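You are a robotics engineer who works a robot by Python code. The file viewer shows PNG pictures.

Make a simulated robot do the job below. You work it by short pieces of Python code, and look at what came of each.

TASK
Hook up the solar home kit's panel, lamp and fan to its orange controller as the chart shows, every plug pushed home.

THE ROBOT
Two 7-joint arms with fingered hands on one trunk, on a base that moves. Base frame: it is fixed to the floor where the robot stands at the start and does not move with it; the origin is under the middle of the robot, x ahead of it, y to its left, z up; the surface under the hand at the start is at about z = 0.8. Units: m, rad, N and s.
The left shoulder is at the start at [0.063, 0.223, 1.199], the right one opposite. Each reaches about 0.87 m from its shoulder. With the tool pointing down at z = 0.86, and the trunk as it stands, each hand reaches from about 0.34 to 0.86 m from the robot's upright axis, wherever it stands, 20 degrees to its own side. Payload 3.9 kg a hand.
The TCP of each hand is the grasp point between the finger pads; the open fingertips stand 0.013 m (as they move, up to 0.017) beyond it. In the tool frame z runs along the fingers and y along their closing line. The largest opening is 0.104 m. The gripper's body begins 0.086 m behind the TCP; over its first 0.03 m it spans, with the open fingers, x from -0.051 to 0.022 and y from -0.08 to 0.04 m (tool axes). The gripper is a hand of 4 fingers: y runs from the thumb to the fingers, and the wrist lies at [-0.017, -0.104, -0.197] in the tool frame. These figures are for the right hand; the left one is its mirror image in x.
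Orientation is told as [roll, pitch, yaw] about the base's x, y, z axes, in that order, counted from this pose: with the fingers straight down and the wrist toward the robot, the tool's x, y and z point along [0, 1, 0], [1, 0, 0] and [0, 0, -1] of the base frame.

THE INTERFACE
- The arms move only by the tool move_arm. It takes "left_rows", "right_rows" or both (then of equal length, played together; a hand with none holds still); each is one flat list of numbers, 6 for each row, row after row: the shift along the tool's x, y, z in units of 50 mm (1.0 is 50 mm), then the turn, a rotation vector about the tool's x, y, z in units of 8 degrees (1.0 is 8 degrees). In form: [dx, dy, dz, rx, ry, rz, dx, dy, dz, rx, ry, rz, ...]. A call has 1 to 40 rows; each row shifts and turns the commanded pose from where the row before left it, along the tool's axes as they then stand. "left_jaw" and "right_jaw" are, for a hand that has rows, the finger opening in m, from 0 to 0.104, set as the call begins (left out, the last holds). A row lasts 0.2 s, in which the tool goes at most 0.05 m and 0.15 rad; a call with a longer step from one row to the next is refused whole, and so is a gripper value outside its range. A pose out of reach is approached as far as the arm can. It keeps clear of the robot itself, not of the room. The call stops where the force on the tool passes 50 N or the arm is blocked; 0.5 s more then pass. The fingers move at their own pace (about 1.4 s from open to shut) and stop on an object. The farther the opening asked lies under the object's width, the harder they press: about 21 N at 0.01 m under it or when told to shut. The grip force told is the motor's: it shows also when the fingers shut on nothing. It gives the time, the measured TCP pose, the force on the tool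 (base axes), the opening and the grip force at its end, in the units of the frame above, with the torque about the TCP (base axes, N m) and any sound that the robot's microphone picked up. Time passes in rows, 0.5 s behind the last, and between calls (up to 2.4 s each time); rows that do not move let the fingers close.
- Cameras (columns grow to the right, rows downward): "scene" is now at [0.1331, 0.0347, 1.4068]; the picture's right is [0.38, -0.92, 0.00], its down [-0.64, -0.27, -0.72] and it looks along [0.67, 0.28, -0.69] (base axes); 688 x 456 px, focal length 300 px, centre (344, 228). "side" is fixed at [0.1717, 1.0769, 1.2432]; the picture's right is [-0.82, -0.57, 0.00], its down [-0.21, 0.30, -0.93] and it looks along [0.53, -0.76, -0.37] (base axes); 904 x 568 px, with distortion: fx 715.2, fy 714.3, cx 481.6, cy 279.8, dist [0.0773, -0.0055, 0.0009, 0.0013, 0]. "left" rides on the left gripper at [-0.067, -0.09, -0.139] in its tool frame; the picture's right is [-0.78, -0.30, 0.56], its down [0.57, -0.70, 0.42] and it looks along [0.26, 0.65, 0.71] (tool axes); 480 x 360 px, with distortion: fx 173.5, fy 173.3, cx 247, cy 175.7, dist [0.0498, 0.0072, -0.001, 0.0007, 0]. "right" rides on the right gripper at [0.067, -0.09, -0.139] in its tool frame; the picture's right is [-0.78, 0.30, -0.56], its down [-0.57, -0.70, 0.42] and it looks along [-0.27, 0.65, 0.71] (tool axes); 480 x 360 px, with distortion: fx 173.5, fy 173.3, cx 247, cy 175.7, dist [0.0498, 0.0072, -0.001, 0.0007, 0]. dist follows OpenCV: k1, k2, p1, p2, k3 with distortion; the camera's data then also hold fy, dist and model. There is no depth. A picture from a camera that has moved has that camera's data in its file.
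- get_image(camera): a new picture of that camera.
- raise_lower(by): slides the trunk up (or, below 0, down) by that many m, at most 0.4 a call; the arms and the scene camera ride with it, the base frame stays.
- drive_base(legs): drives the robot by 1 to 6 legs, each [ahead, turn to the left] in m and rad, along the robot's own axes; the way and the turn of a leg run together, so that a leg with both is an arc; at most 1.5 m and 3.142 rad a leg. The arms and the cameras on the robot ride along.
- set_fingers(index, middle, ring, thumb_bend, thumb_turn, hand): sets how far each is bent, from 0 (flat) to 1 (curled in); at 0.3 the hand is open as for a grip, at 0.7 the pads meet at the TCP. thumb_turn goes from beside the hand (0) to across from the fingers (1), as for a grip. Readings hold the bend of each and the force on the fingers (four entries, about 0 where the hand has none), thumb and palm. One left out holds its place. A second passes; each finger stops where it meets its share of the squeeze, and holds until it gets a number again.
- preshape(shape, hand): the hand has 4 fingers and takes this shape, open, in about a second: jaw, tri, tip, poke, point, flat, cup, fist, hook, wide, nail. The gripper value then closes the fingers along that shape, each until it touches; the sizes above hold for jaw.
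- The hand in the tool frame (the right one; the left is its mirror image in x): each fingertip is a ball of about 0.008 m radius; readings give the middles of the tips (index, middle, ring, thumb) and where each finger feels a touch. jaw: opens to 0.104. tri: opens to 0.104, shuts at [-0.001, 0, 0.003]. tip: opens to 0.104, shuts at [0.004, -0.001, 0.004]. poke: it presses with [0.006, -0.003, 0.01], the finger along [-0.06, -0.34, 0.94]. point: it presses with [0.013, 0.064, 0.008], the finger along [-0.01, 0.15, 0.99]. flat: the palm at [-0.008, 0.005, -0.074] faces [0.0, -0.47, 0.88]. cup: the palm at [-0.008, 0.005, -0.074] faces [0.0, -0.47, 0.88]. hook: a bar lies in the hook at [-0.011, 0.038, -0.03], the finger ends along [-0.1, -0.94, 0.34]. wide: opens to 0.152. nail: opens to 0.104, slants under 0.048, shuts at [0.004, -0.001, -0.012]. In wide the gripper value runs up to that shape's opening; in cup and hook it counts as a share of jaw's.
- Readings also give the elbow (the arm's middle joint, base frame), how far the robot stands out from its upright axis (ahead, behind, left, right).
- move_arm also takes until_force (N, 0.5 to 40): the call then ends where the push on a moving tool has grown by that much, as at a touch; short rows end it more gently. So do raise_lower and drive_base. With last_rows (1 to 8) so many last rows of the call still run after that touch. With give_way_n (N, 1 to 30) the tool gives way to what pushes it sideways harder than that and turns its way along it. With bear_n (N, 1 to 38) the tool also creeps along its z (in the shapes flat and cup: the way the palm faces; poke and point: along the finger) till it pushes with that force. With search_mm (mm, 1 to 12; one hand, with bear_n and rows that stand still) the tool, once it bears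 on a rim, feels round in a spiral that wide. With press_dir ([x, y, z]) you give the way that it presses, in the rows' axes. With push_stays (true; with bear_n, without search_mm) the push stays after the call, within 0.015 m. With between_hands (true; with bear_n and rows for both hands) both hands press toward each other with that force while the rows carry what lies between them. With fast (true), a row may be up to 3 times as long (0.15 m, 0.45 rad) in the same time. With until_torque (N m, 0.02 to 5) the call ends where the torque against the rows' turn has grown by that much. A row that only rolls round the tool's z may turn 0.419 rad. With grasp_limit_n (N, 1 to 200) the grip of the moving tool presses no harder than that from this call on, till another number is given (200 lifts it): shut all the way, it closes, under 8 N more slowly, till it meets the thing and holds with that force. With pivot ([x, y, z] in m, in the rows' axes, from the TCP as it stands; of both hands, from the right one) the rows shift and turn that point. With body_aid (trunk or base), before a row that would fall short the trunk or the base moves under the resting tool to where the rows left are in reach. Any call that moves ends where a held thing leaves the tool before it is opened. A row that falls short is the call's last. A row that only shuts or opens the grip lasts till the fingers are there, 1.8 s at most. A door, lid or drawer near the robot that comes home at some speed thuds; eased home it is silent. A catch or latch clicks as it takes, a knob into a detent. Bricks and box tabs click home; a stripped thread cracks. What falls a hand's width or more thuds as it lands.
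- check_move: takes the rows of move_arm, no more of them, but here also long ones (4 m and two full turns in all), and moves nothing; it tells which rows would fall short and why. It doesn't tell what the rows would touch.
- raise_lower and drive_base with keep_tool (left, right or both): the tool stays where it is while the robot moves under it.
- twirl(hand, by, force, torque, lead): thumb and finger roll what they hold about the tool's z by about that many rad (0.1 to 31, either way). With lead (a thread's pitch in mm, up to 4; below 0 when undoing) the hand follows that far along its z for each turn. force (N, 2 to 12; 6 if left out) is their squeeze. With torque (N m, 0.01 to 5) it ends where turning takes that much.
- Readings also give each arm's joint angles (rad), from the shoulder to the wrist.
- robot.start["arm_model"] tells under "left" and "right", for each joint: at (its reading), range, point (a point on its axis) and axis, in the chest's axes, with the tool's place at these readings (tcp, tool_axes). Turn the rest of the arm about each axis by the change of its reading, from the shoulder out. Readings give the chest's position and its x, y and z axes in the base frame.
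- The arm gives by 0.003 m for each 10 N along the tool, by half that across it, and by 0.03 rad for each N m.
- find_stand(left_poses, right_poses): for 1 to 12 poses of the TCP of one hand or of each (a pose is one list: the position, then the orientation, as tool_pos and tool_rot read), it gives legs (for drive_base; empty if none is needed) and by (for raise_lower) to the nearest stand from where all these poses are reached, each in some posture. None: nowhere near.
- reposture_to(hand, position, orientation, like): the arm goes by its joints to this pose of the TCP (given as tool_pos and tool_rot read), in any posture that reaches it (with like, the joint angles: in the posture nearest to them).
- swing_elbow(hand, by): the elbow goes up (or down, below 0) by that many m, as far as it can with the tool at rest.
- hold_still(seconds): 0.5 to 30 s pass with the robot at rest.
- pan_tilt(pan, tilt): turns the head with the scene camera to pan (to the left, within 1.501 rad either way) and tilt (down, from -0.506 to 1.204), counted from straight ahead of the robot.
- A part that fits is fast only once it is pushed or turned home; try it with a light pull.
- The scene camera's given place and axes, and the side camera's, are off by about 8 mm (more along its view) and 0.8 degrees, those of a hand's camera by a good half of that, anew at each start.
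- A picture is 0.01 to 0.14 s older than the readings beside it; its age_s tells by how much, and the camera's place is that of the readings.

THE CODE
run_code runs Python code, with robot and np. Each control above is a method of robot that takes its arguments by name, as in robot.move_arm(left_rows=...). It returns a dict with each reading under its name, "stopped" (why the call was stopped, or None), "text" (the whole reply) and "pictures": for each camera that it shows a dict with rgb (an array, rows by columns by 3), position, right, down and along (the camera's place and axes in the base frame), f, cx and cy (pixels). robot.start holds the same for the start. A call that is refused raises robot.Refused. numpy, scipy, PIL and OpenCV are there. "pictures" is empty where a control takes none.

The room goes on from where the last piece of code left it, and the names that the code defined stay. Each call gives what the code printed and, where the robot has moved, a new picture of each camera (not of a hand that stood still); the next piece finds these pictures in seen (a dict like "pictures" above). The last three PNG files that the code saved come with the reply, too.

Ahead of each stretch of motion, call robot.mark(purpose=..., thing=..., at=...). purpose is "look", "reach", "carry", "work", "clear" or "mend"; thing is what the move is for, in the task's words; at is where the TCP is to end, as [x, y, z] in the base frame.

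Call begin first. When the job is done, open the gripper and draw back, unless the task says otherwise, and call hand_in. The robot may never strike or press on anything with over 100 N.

Request:
begin()

```text
The code runs in /workdir/runs/start0.
time_s: 0.0
left_tool_pos: [0.3313, 0.5076, 1.0771]
left_tool_rot: [0.001, 0.0, 0.001]
left_contact_force: [0.1, 0.0, 0.5]
left_moment: [-0.01, 0.0, 0.03]
left_opening: 0.1038
left_gripper_force: 0.0
left_shape: jaw
left_bend: [0.3, 0.3, 0.3, 0.3, 0.98]
left_finger forces: [0.1, 0.0, 0.1, 0.1, 0.0, 0.0]
left_fingertips: [[-0.0125, 0.059, 0.0025], [0.0113, 0.06, 0.0046], [0.0354, 0.0603, -0.0002], [-0.0001, -0.0599, 0.0007]]
left_joint angles: [-0.365, 0.798, 1.025, 2.358, 1.295, -1.765, 0.03]
left_elbow: [-0.0089, 0.4442, 1.027]
right_tool_pos: [0.4961, 0.0943, 1.1616]
right_tool_rot: [0.001, -0.001, 0.0]
right_contact_force: [1.0, 0.0, 0.0]
right_moment: [0.0, 0.02, -0.02]
right_opening: 0.1037
right_gripper_force: 0.1
right_shape: jaw
right_bend: [0.3, 0.3, 0.3, 0.3, 0.98]
right_finger forces: [0.1, 0.0, 0.0, 0.1, 0.0, 0.0]
right_fingertips: [[0.0128, 0.0588, 0.0026], [-0.0111, 0.0601, 0.0037], [-0.0362, 0.0589, -0.0001], [0.0003, -0.0597, 0.0011]]
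right_joint angles: [1.798, 0.637, -1.119, 1.618, -1.887, 1.646, -1.815]
right_elbow: [0.3598, -0.2621, 1.3125]
trunk travel left (down, up): [-0.65, 0.29]
robot x, y, heading: [-0.0025, 0.0006, -0.001]
stands out: [0.574, 0.235, 0.56, 0.322]
chest position: [0.0012, 0.0009, 1.197]
chest axes: [[1.0, 0.0, -0.0001], [0.0, 1.0, -0.0002], [0.0001, 0.0002, 1.0]]
head pan, tilt: [0.394, 0.764]
at 0 s; pictures: scene, right, left, side
```

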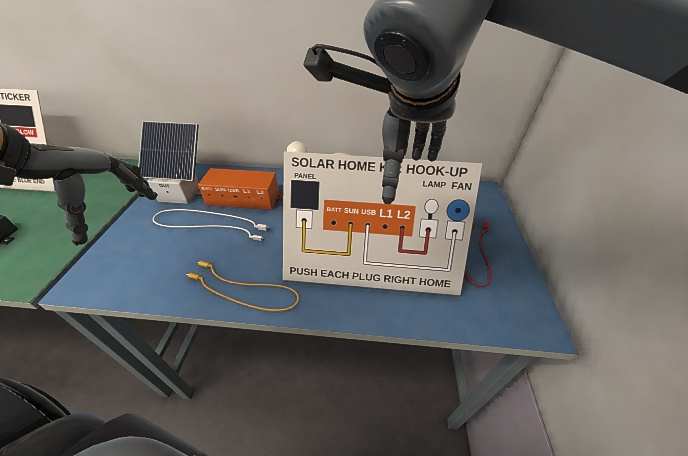

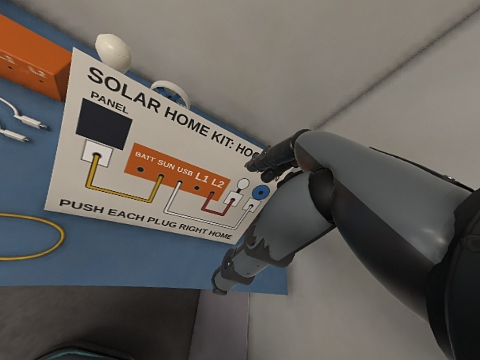

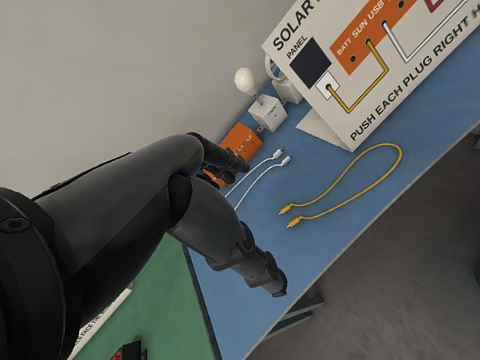

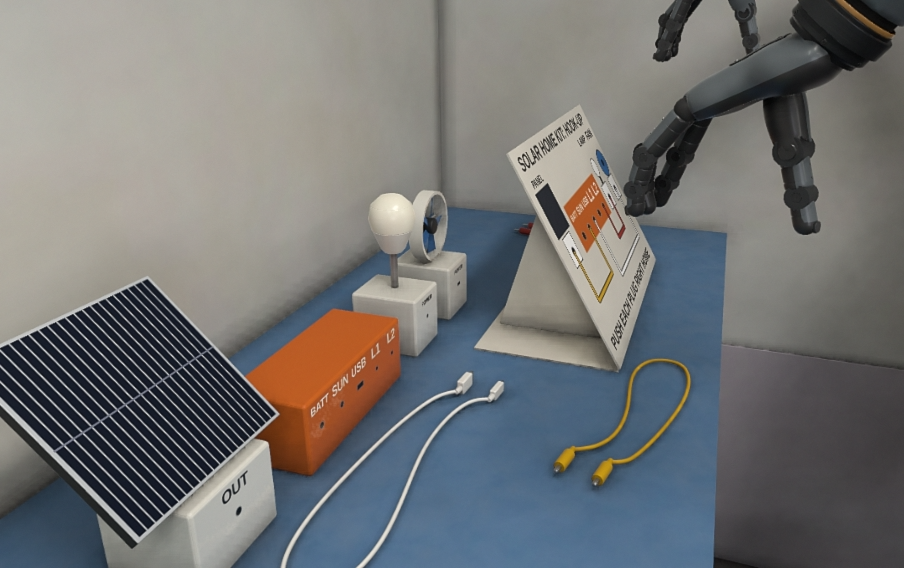

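```python
import numpy as np, cv2
from PIL import Image
S=robot.start
print(S.keys())
for k,v in S['pictures'].items():
    print(k,{a:(b if a!='rgb' else b.shape) for a,b in v.items()})
print(S['arm_model'])
def crop(p,x0,y0,x1,y1,s,name):
    im=p['rgb'][y0:y1,x0:x1]
    im=cv2.resize(im,None,fx=s,fy=s,interpolation=cv2.INTER_CUBIC)
    Image.fromarray(im).save(name)
P=S['pictures']
crop(P['scene'],120,100,520,340,3.5,'a.png')
crop(P['side'],200,150,720,568,2.6,'b.png')
crop(P['right'],0,0,320,280,4,'c.png')
```

```text
dict_keys(['stopped', 'text', 'time_s', 'left_tool_pos', 'left_tool_rot', 'left_contact_force', 'left_moment', 'left_opening', 'left_gripper_force', 'left_shape', 'left_bend', 'left_finger forces', 'left_fingertips', 'left_joint angles', 'left_elbow', 'right_tool_pos', 'right_tool_rot', 'right_contact_force', 'right_moment', 'right_opening', 'right_gripper_force', 'right_shape', 'right_bend', 'right_finger forces', 'right_fingertips', 'right_joint angles', 'right_elbow', 'trunk travel left (down, up)', 'robot x, y, heading', 'stands out', 'chest position', 'chest axes', 'head pan, tilt', 'pictures', 'arm_model'])
scene {'position': array([0.1331, 0.0347, 1.4068]), 'right': array([ 3.836e-01, -9.235e-01,  1.000e-04]), 'down': array([-0.6392, -0.2656, -0.7217]), 'along': array([ 0.6666,  0.2768, -0.6922]), 'f': 299.5, 'cx': 344.0, 'cy': 228.0, 'age_s': 0.039, 'rgb': (456, 688, 3)}
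right {'position': array([0.4057, 0.1624, 1.3004]), 'right': array([ 0.298 , -0.7758,  0.5562]), 'down': array([-0.7018, -0.573 , -0.4232]), 'along': array([ 0.647 , -0.2642, -0.7153]), 'f': 173.5, 'cx': 247.0, 'cy': 175.7, 'fy': 173.3, 'dist': array([ 0.0498,  0.0072, -0.001 ,  0.0007,  0.    ]), 'model': 'radial', 'age_s': 0.023, 'rgb': (360, 480, 3)}
left {'position': array([0.2432, 0.4425, 1.2171]), 'right': array([-0.2964, -0.7761, -0.5566]), 'down': array([-0.702 ,  0.5722, -0.424 ]), 'along': array([ 0.6476,  0.265 , -0.7144]), 'f': 173.5, 'cx': 247.0, 'cy': 175.7, 'fy': 173.3, 'dist': array([ 0.0498,  0.0072, -0.001 ,  0.0007,  0.    ]), 'model': 'radial', 'age_s': 0.043, 'rgb': (360, 480, 3)}
side {'position': array([0.1717, 1.0769, 1.2432]), 'right': array([-0.8193, -0.5733,  0.    ]), 'down': array([-0.2108,  0.3013, -0.9299]), 'along': array([ 0.5331, -0.7619, -0.3678]), 'f': 715.2, 'cx': 481.6, 'cy': 279.8, 'fy': 714.3, 'dist': array([ 0.0773, -0.0055,  0.0009,  0.0013,  0.    ]), 'model': 'radial', 'age_s': 0.023, 'rgb': (568, 904, 3)}
{'left': {'at': [-0.36425, 0.79727, 1.02364, 2.35724, 1.29469, -1.7647, 0.02932], 'range': [[-1.15192, 2.96706], [-0.40143, 2.56563], [-2.56563, 2.56563], [0.03491, 2.51327], [-2.86234, 2.86234], [-2.00713, 2.00713], [-3.00197, 3.00197]], 'point': [[0.0698, 0.1533, 0.0001], [0.0625, 0.2224, 0.0014], [0.0354, 0.283, -0.0544], [-0.0092, 0.4441, -0.1725], [0.0703, 0.4696, -0.0963], [0.2265, 0.5244, 0.0773], [0.2596, 0.5244, 0.0334]], 'axis': [[0.0, -0.9553, -0.2957], [0.9344, 0.1053, -0.3402], [0.313, -0.6986, 0.6435], [0.7096, -0.2783, -0.6473], [-0.6674, 0.0288, -0.7441], [-0.0236, -0.9996, -0.0175], [-0.6018, 0.0002, 0.7987]], 'slides': [False, False, False, False, False, False, False], 'tcp': [0.3309, 0.5076, -0.1193], 'tool_axes':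 [[0.0001, 1.0, -0.0002], [1.0, -0.0001, -0.0001], [-0.0001, -0.0002, -1.0]]}, 'right': {'at': [1.79804, 0.6367, -1.11806, 1.61827, -1.88688, 1.64654, -1.81514], 'range': [[-1.15192, 2.96706], [-0.40143, 2.56563], [-2.56563, 2.56563], [0.03491, 2.51327], [-2.86234, 2.86234], [-2.00713, 2.00713], [-3.00197, 3.00197]], 'point': [[0.0698, -0.1537, 0.0001], [0.0898, -0.2158, 0.0241], [0.1696, -0.2378, 0.0502], [0.3614, -0.2604, 0.1177], [0.4051, -0.1611, 0.1494], [0.3915, 0.078, 0.1611], [0.4246, 0.078, 0.1172]], 'axis': [[0.0, -0.9554, 0.2954], [0.2255, -0.2878, -0.9308], [0.9195, -0.2528, 0.3009], [-0.3436, -0.1452, 0.9278], [0.147, 0.9675, 0.2058], [-0.7749, 0.242, -0.584], [0.6019, 0.0002, -0.7986]], 'slides': [False, False, False, False, False, False, False], 'tcp': [0.4959, 0.0949, -0.0354], 'tool_axes': [[0.0, 1.0, 0.0002], [1.0, 0.0, 0.0001], [0.0001, 0.0002, -1.0]]}}
at 0 s; pictures: a.png, b.png, c.png
```

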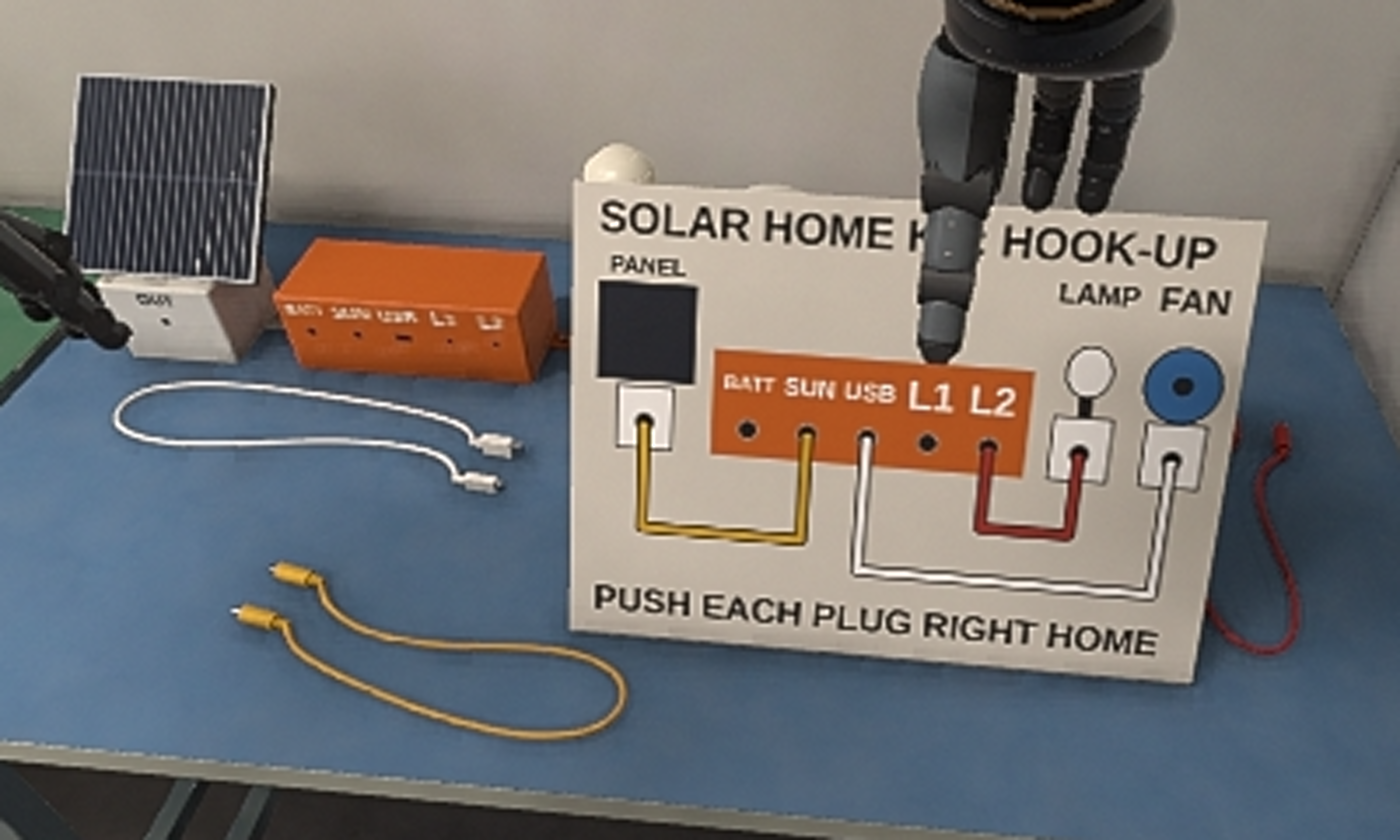

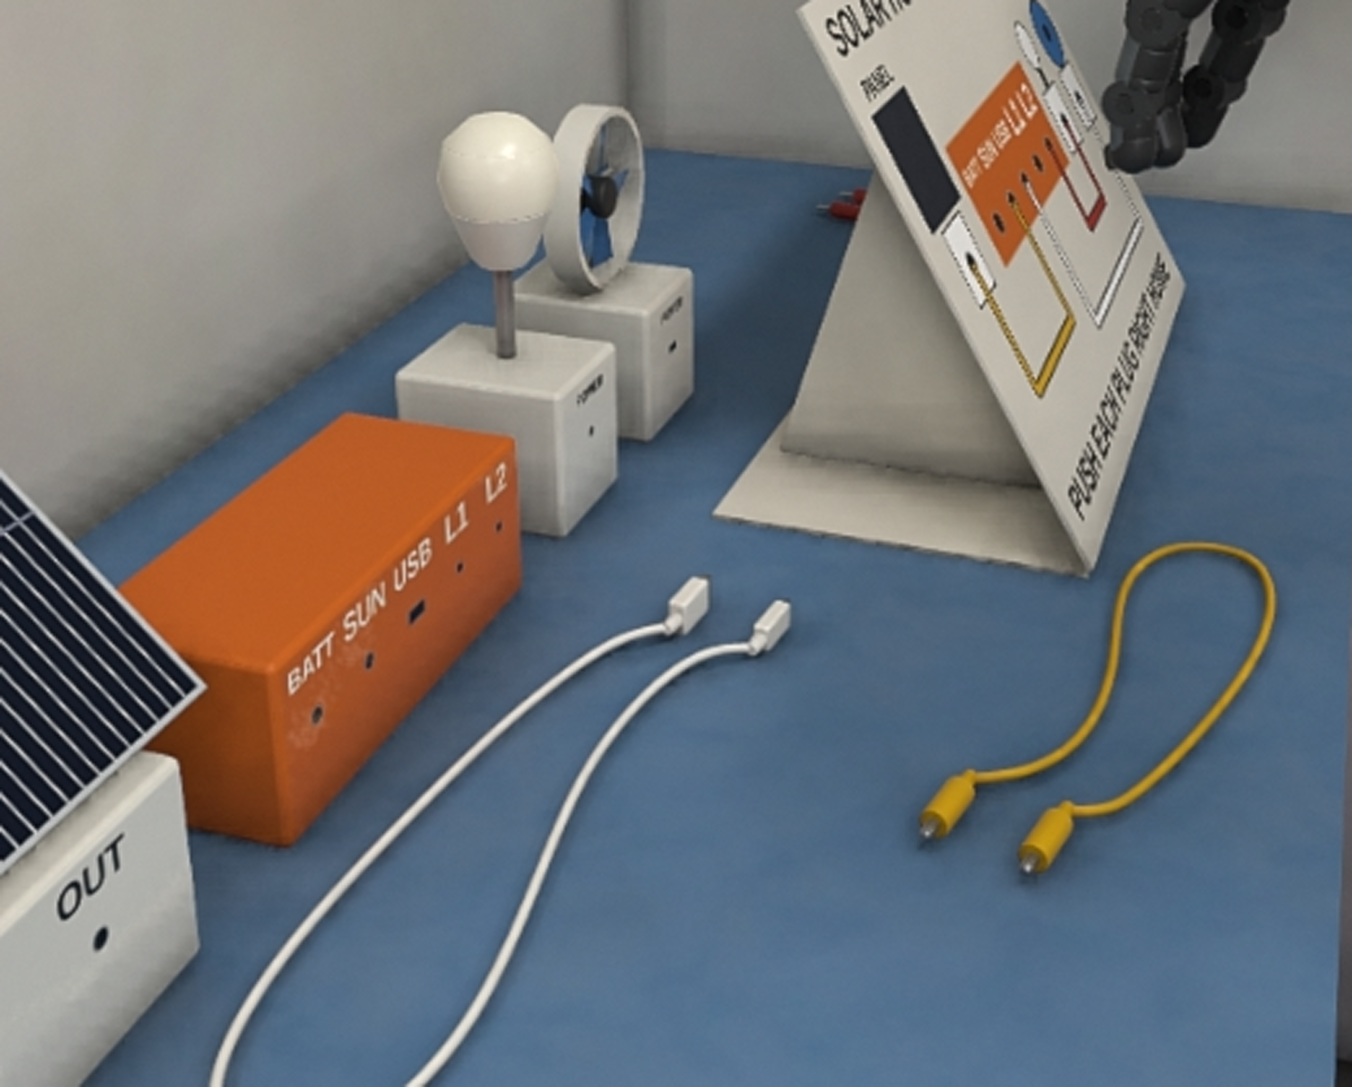

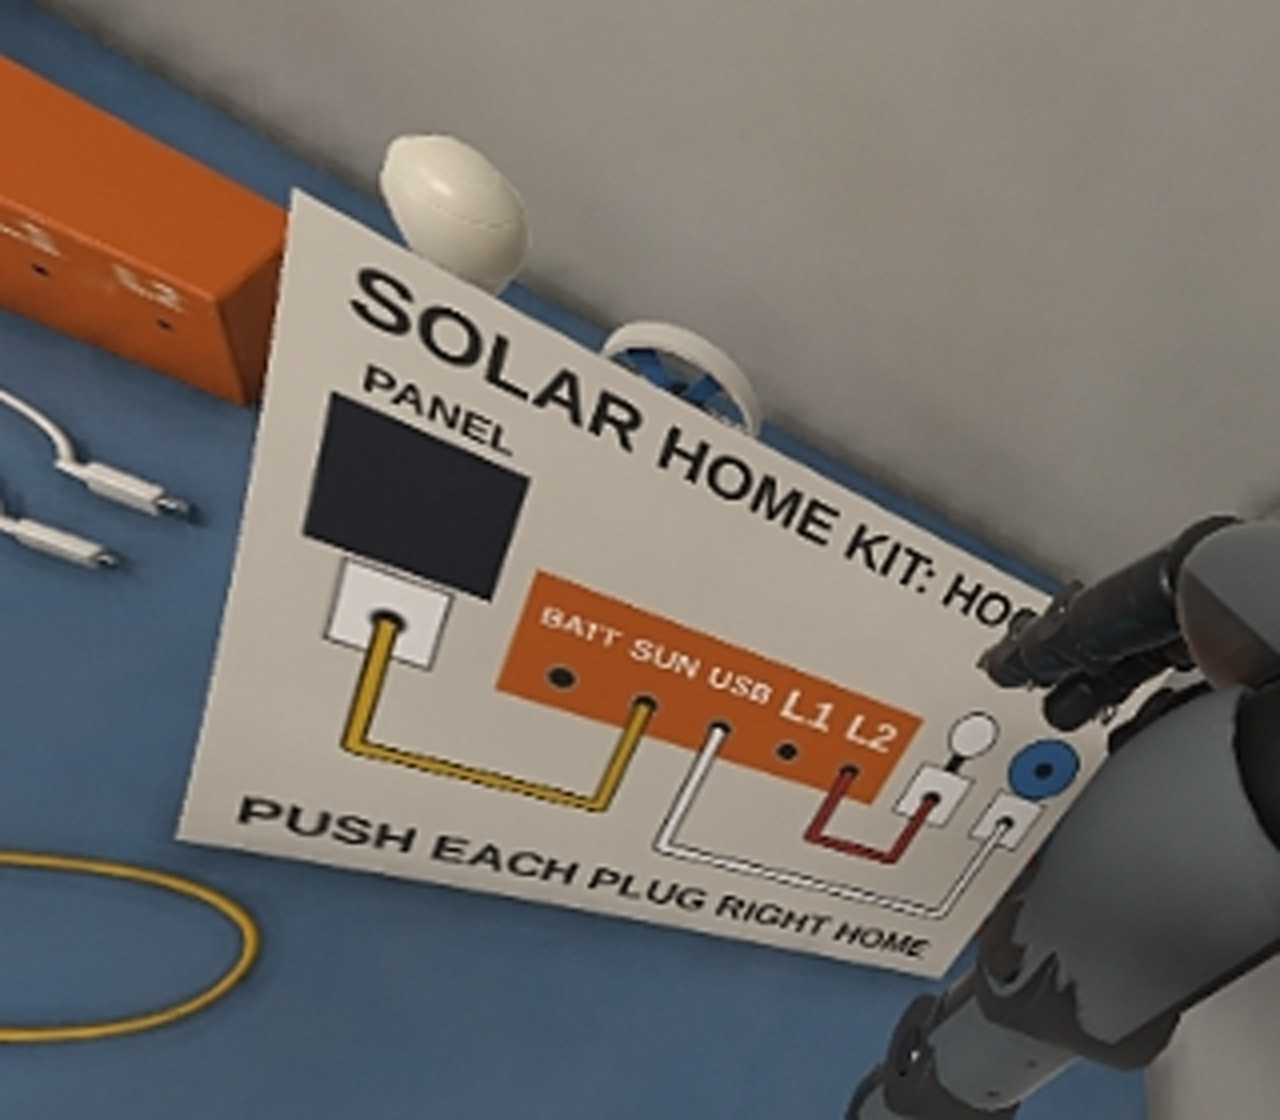

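```python
import time
from scipy.spatial.transform import Rotation as Rot
def grab(cam,n=4):
    ims=[]
    for i in range(n):
        r=robot.get_image(camera=cam)
        p=r['pictures'][cam] if 'pictures' in r else r
        ims.append(p['rgb'].astype(np.float32))
    q=dict(p); q['rgb']=np.clip(np.mean(ims,0)+0.5,0,255).astype(np.uint8)
    q['reading']={k:v for k,v in r.items() if k not in('pictures','text')}
    return q
def Kd(p):
    K=np.array([[p['f'],0,p['cx']],[0,p.get('fy',p['f']),p['cy']],[0,0,1.]])
    return K,np.array(p.get('dist',np.zeros(5)),float)
def Rc(p):
    R=np.array([p['right'],p['down'],p['along']],float).T
    u,s,vt=np.linalg.svd(R); return u@vt
def ray(p,uv):
    K,d=Kd(p)
    n=cv2.undistortPointsIter(np.array([[uv]],float),K,d,None,None,(3,100,1e-10))[0,0]
    v=Rc(p)@np.array([n[0],n[1],1]); return np.array(p['position'],float),v/np.linalg.norm(v)
def proj(p,X):
    K,d=Kd(p); X=np.atleast_2d(np.array(X,float))
    Xc=(X-p['position'])@Rc(p)
    uv=cv2.projectPoints(Xc,np.zeros(3),np.zeros(3),K,d)[0][:,0]
    return uv if len(uv)>1 else uv[0]
def onz(p,uv,z):
    o,v=ray(p,uv); return o+v*(z-o[2])/v[2]
def tri(obs):
    A=np.zeros((3,3));b=np.zeros(3);rs=[ray(p,uv) for p,uv in obs]
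    for o,v in rs:
        M=np.eye(3)-np.outer(v,v);A+=M;b+=M@o
    X=np.linalg.solve(A,b)
    return X,[float(np.linalg.norm(np.cross(X-o,v))) for o,v in rs]
def zoom(p,x0,y0,x1,y1,s,name,pts=None,grid=10,gain=1.0):
    im=p['rgb'][y0:y1,x0:x1]
    im=cv2.resize(im,None,fx=s,fy=s,interpolation=cv2.INTER_CUBIC)
    if gain!=1: im=np.clip(255*(im/255.)**(1/gain),0,255).astype(np.uint8)
    im=np.ascontiguousarray(im)
    if grid:
        for x in range((x0//grid+1)*grid,x1,grid):
            X=int((x-x0+0.5)*s); cv2.line(im,(X,0),(X,8),(255,255,0),1); cv2.putText(im,str(x),(X-12,20),0,0.4,(255,255,0),1)
        for y in range((y0//grid+1)*grid,y1,grid):
            Y=int((y-y0+0.5)*s); cv2.line(im,(0,Y),(8,Y),(255,255,0),1); cv2.putText(im,str(y),(10,Y+4),0,0.4,(255,255,0),1)
    if pts is not None:
        for u,v in np.atleast_2d(pts):
            cv2.circle(im,(int(round((u-x0+0.5)*s)),int(round((v-y0+0.5)*s))),2,(0,255,0),-1)
    if name: Image.fromarray(im).save(name)
    return im
np.set_printoptions(precision=4,suppress=True,linewidth=160)
I0={c:grab(c,6) for c in ['scene','side','left','right']}
print(I0['scene']['reading']['time_s'])
zoom(I0['scene'],130,160,300,300,8,'a.png')
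zoom(I0['side'],290,230,540,480,5,'b.png')
zoom(I0['left'],200,50,420,250,6,'c.png')
```

```text
Traceback (most recent call last):
  File "code2", line 53, in <module>
    print(I0['scene']['reading']['time_s'])
          ~~~~~~~~~~~~~~~~~~~~~~^^^^^^^^^^
KeyError: 'time_s'
at 0 s; pictures: none, as the robot has not moved
```

```python
print(I0['scene']['reading'].keys())
zoom(I0['scene'],130,160,300,300,8,'a.png')
zoom(I0['side'],290,230,540,480,5,'b.png')
zoom(I0['left'],200,50,420,250,6,'c.png')
```

```text
dict_keys(['stopped', 'taken'])
at 0 s; pictures: a.png, b.png, c.png
```

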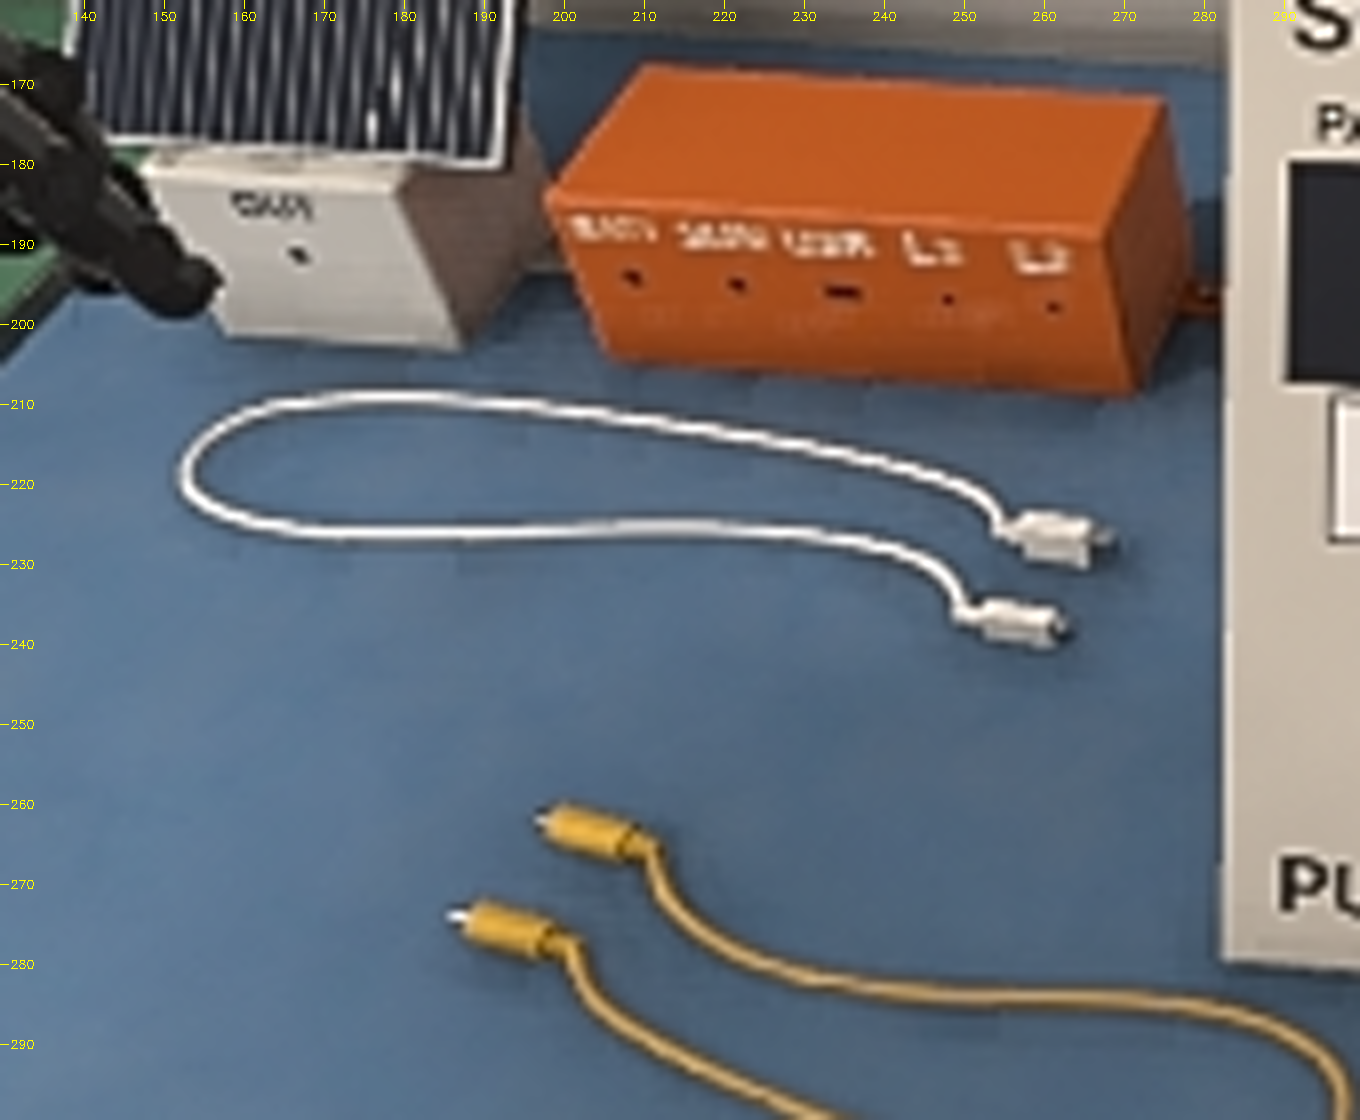

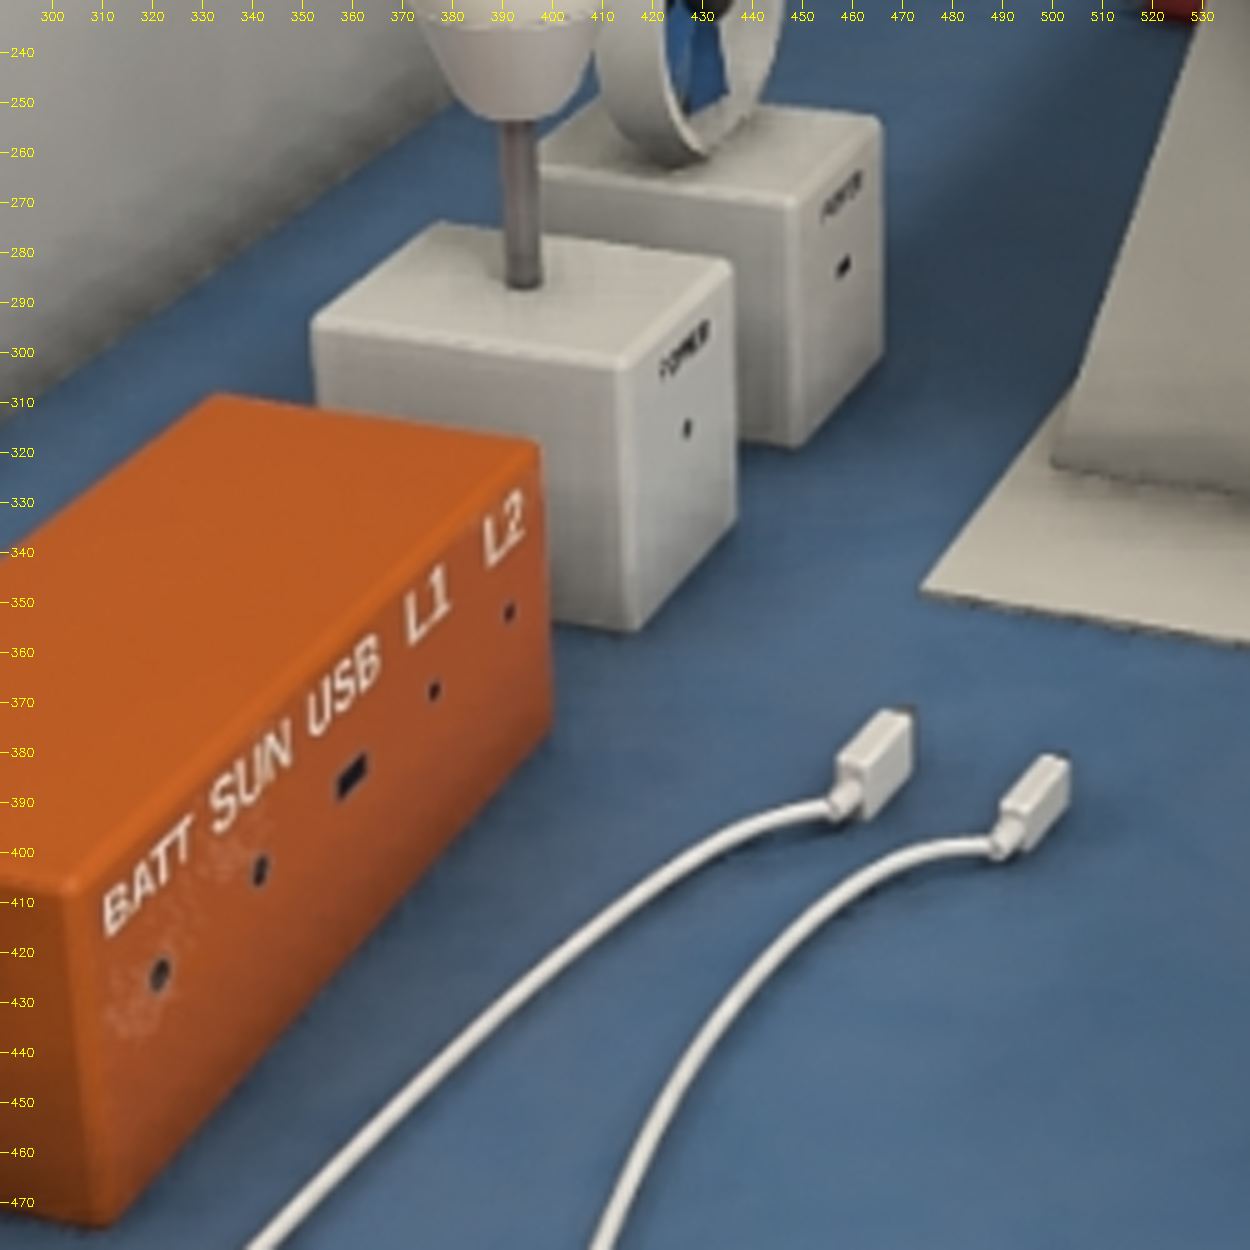

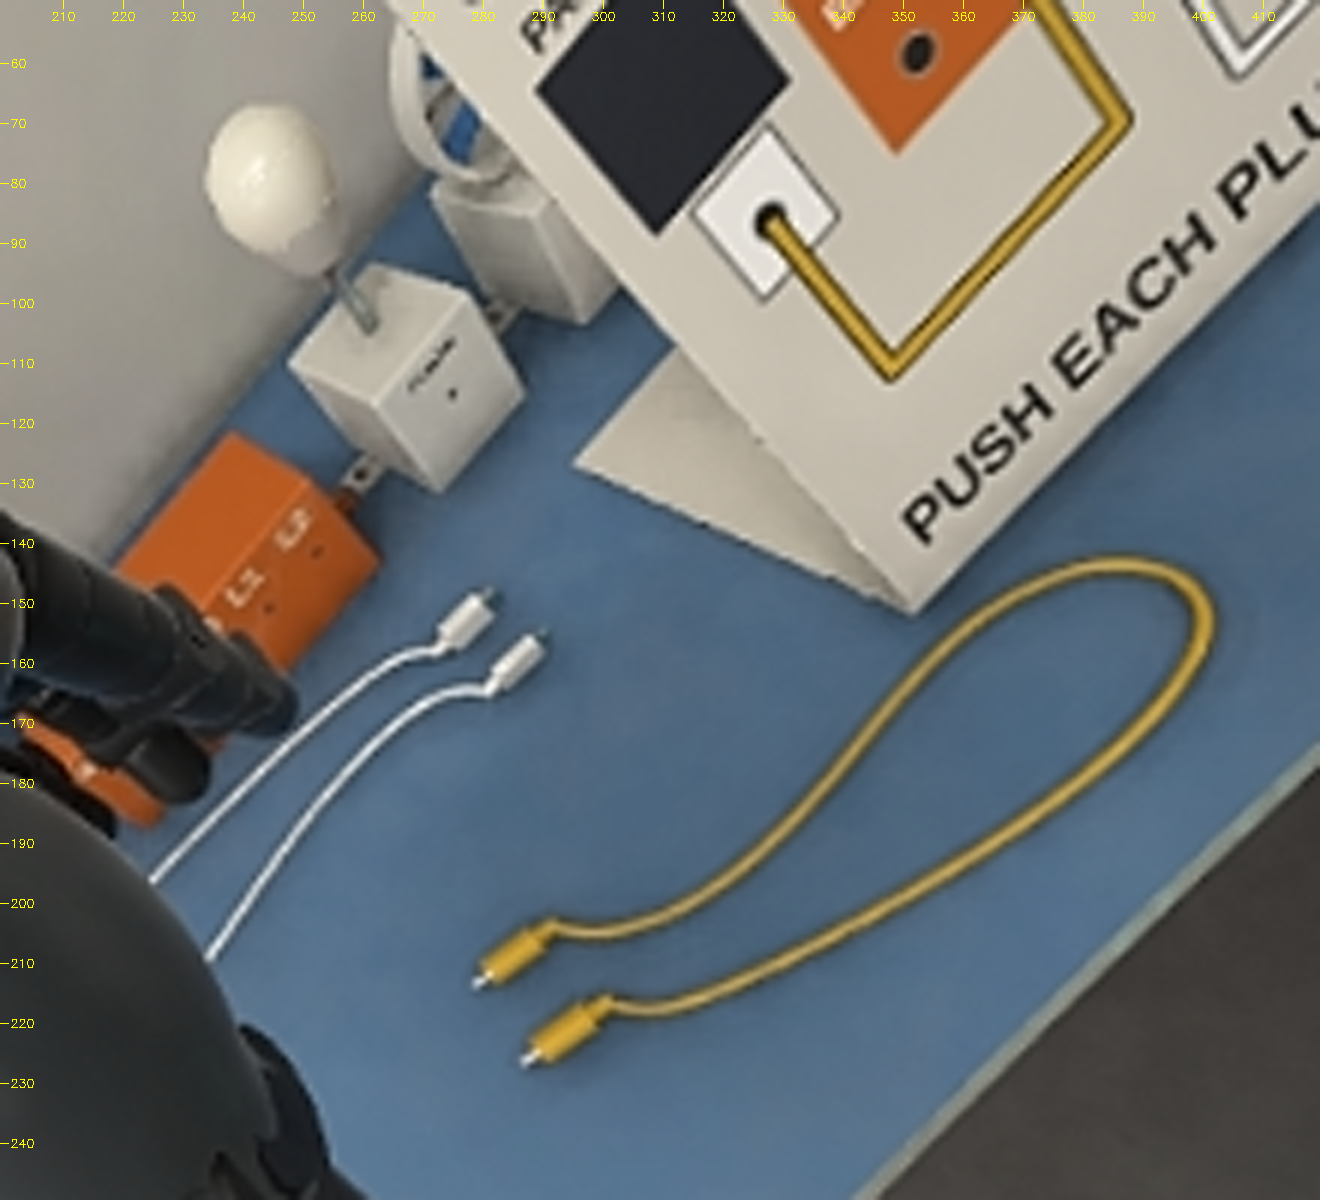

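```python
zoom(I0['side'],440,340,710,510,5,'a.png')
zoom(I0['side'],460,90,740,390,4,'b.png')
zoom(I0['scene'],270,130,520,330,5,'c.png')
```

```text
at 0 s; pictures: a.png, b.png, c.png
```

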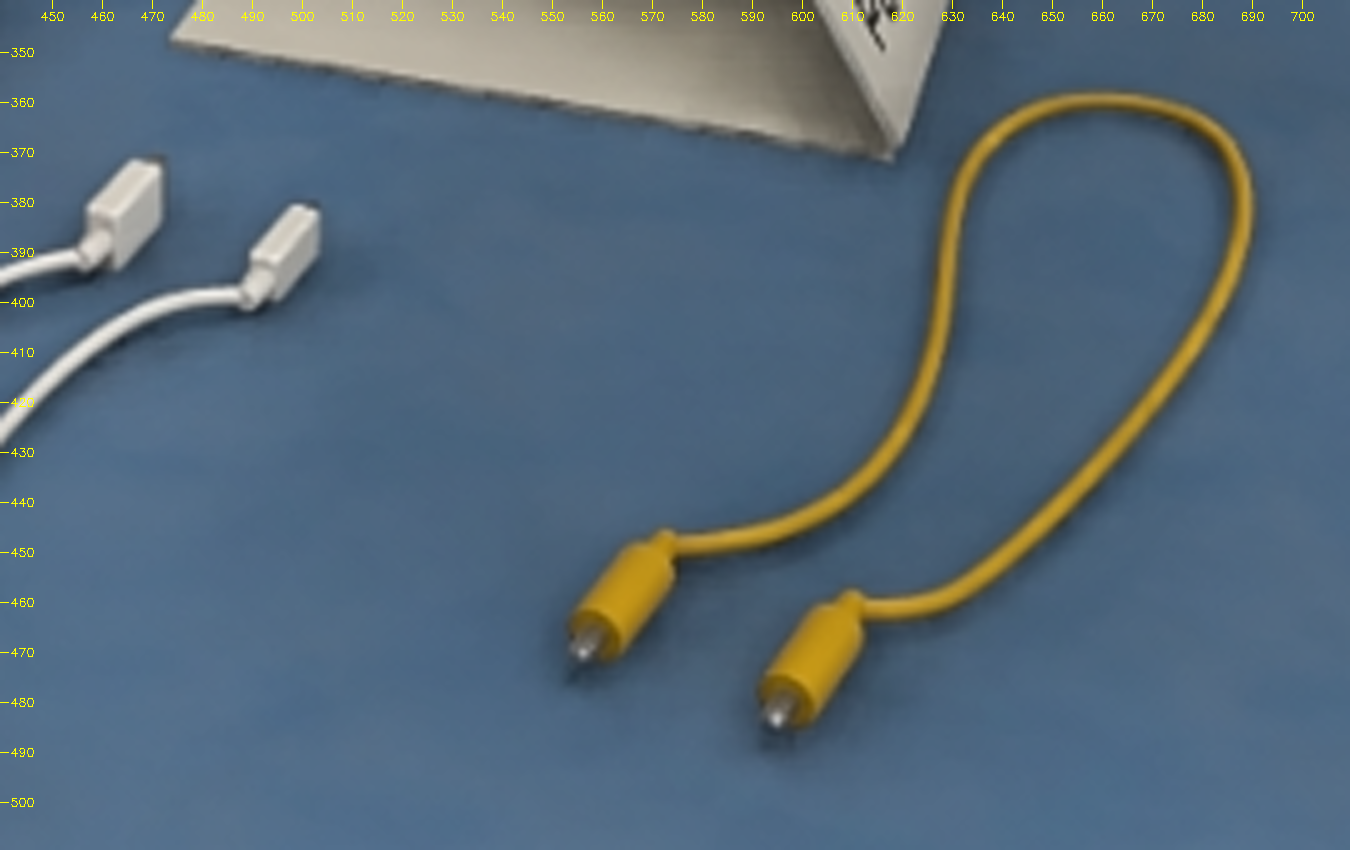

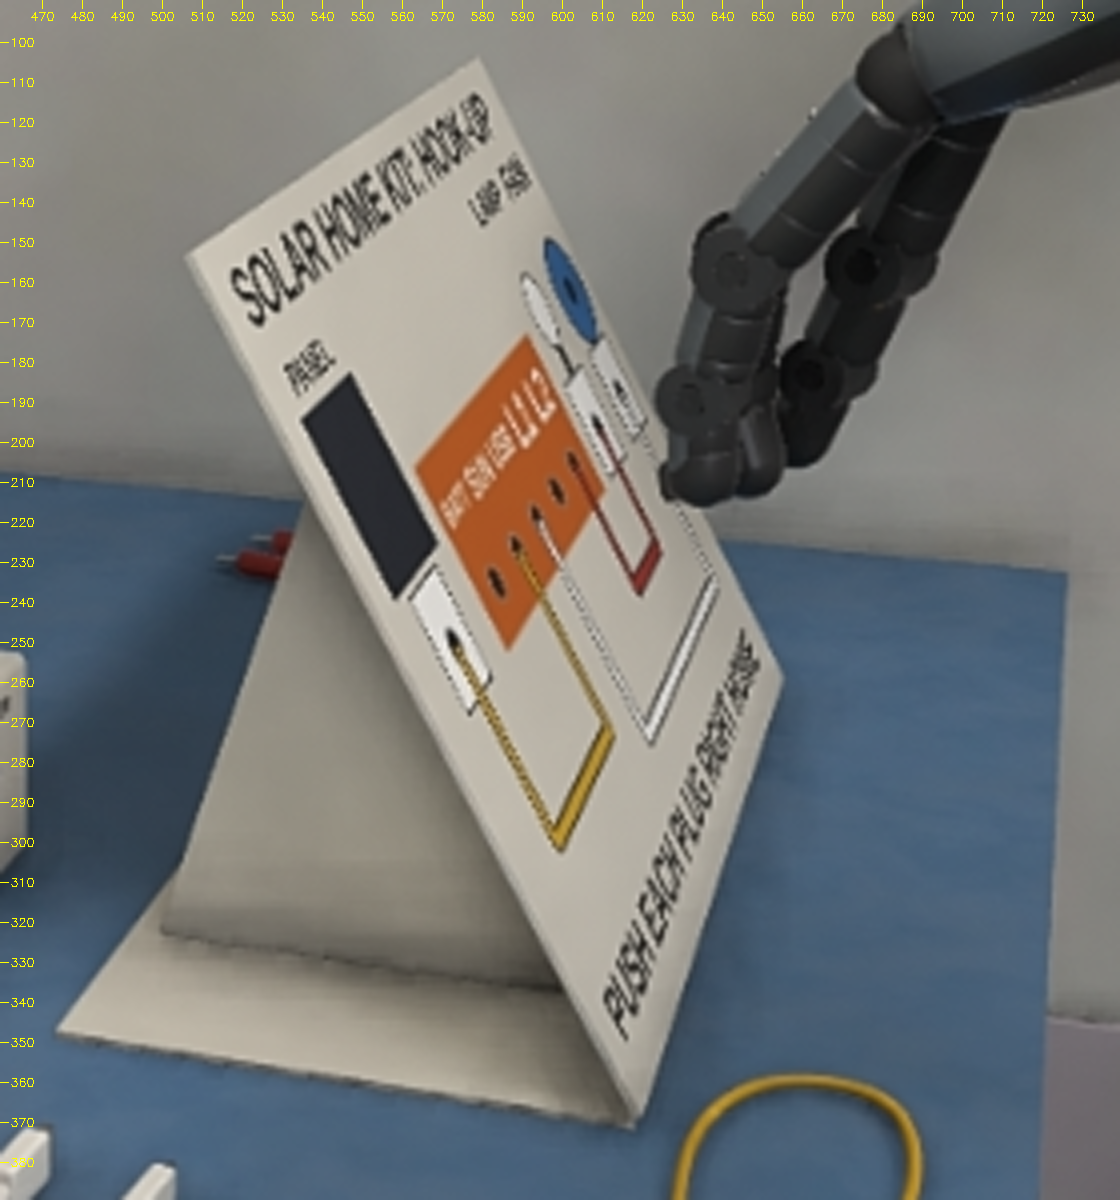

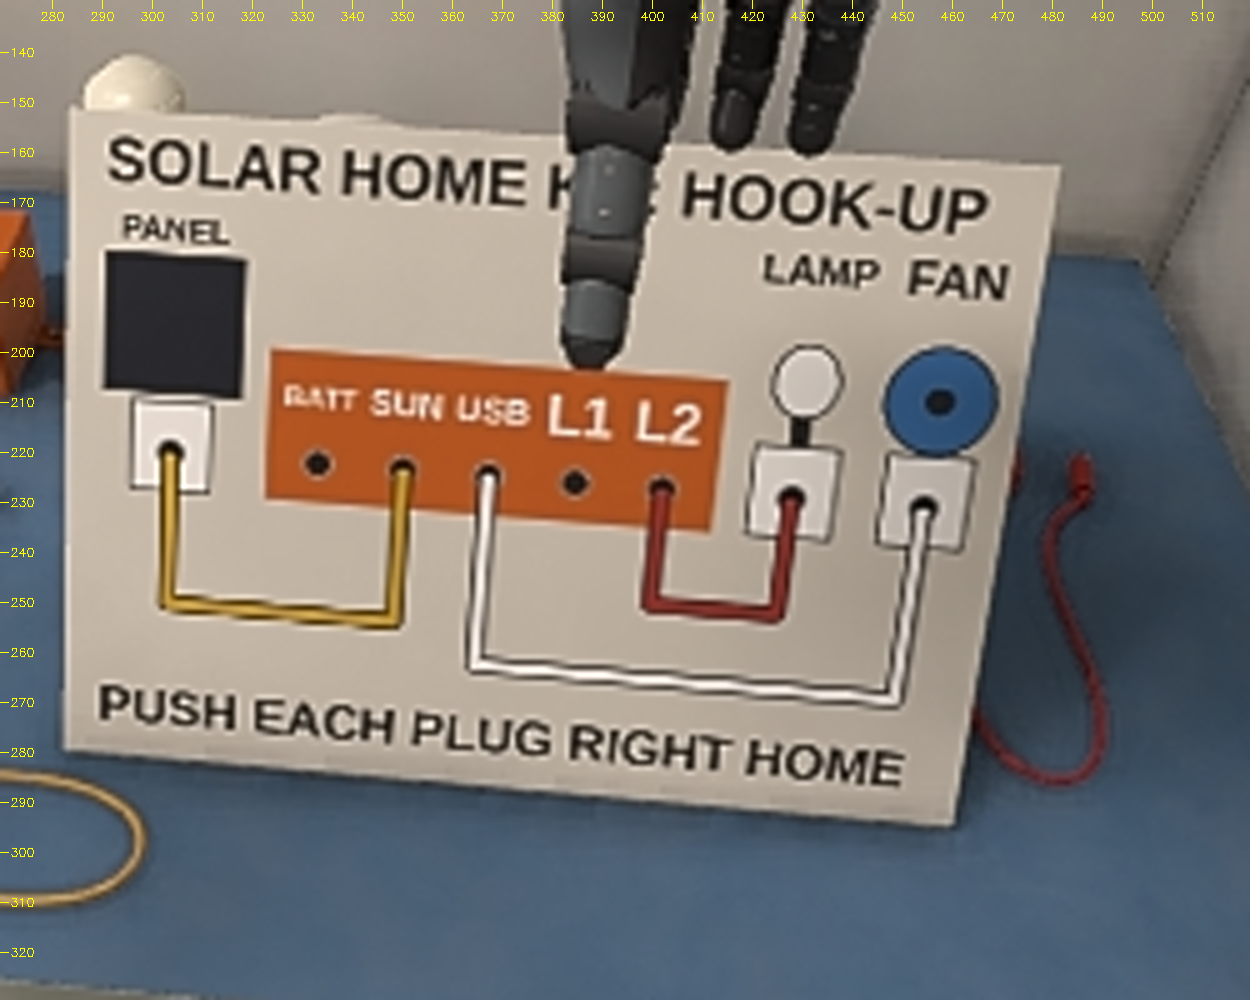

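```python
zoom(I0['right'],0,20,160,240,6,'a.png')
zoom(I0['side'],0,260,330,568,4,'b.png',grid=20)
zoom(I0['side'],450,360,520,410,18,'c.png',grid=5)
```

```text
at 0 s; pictures: a.png, b.png, c.png
```

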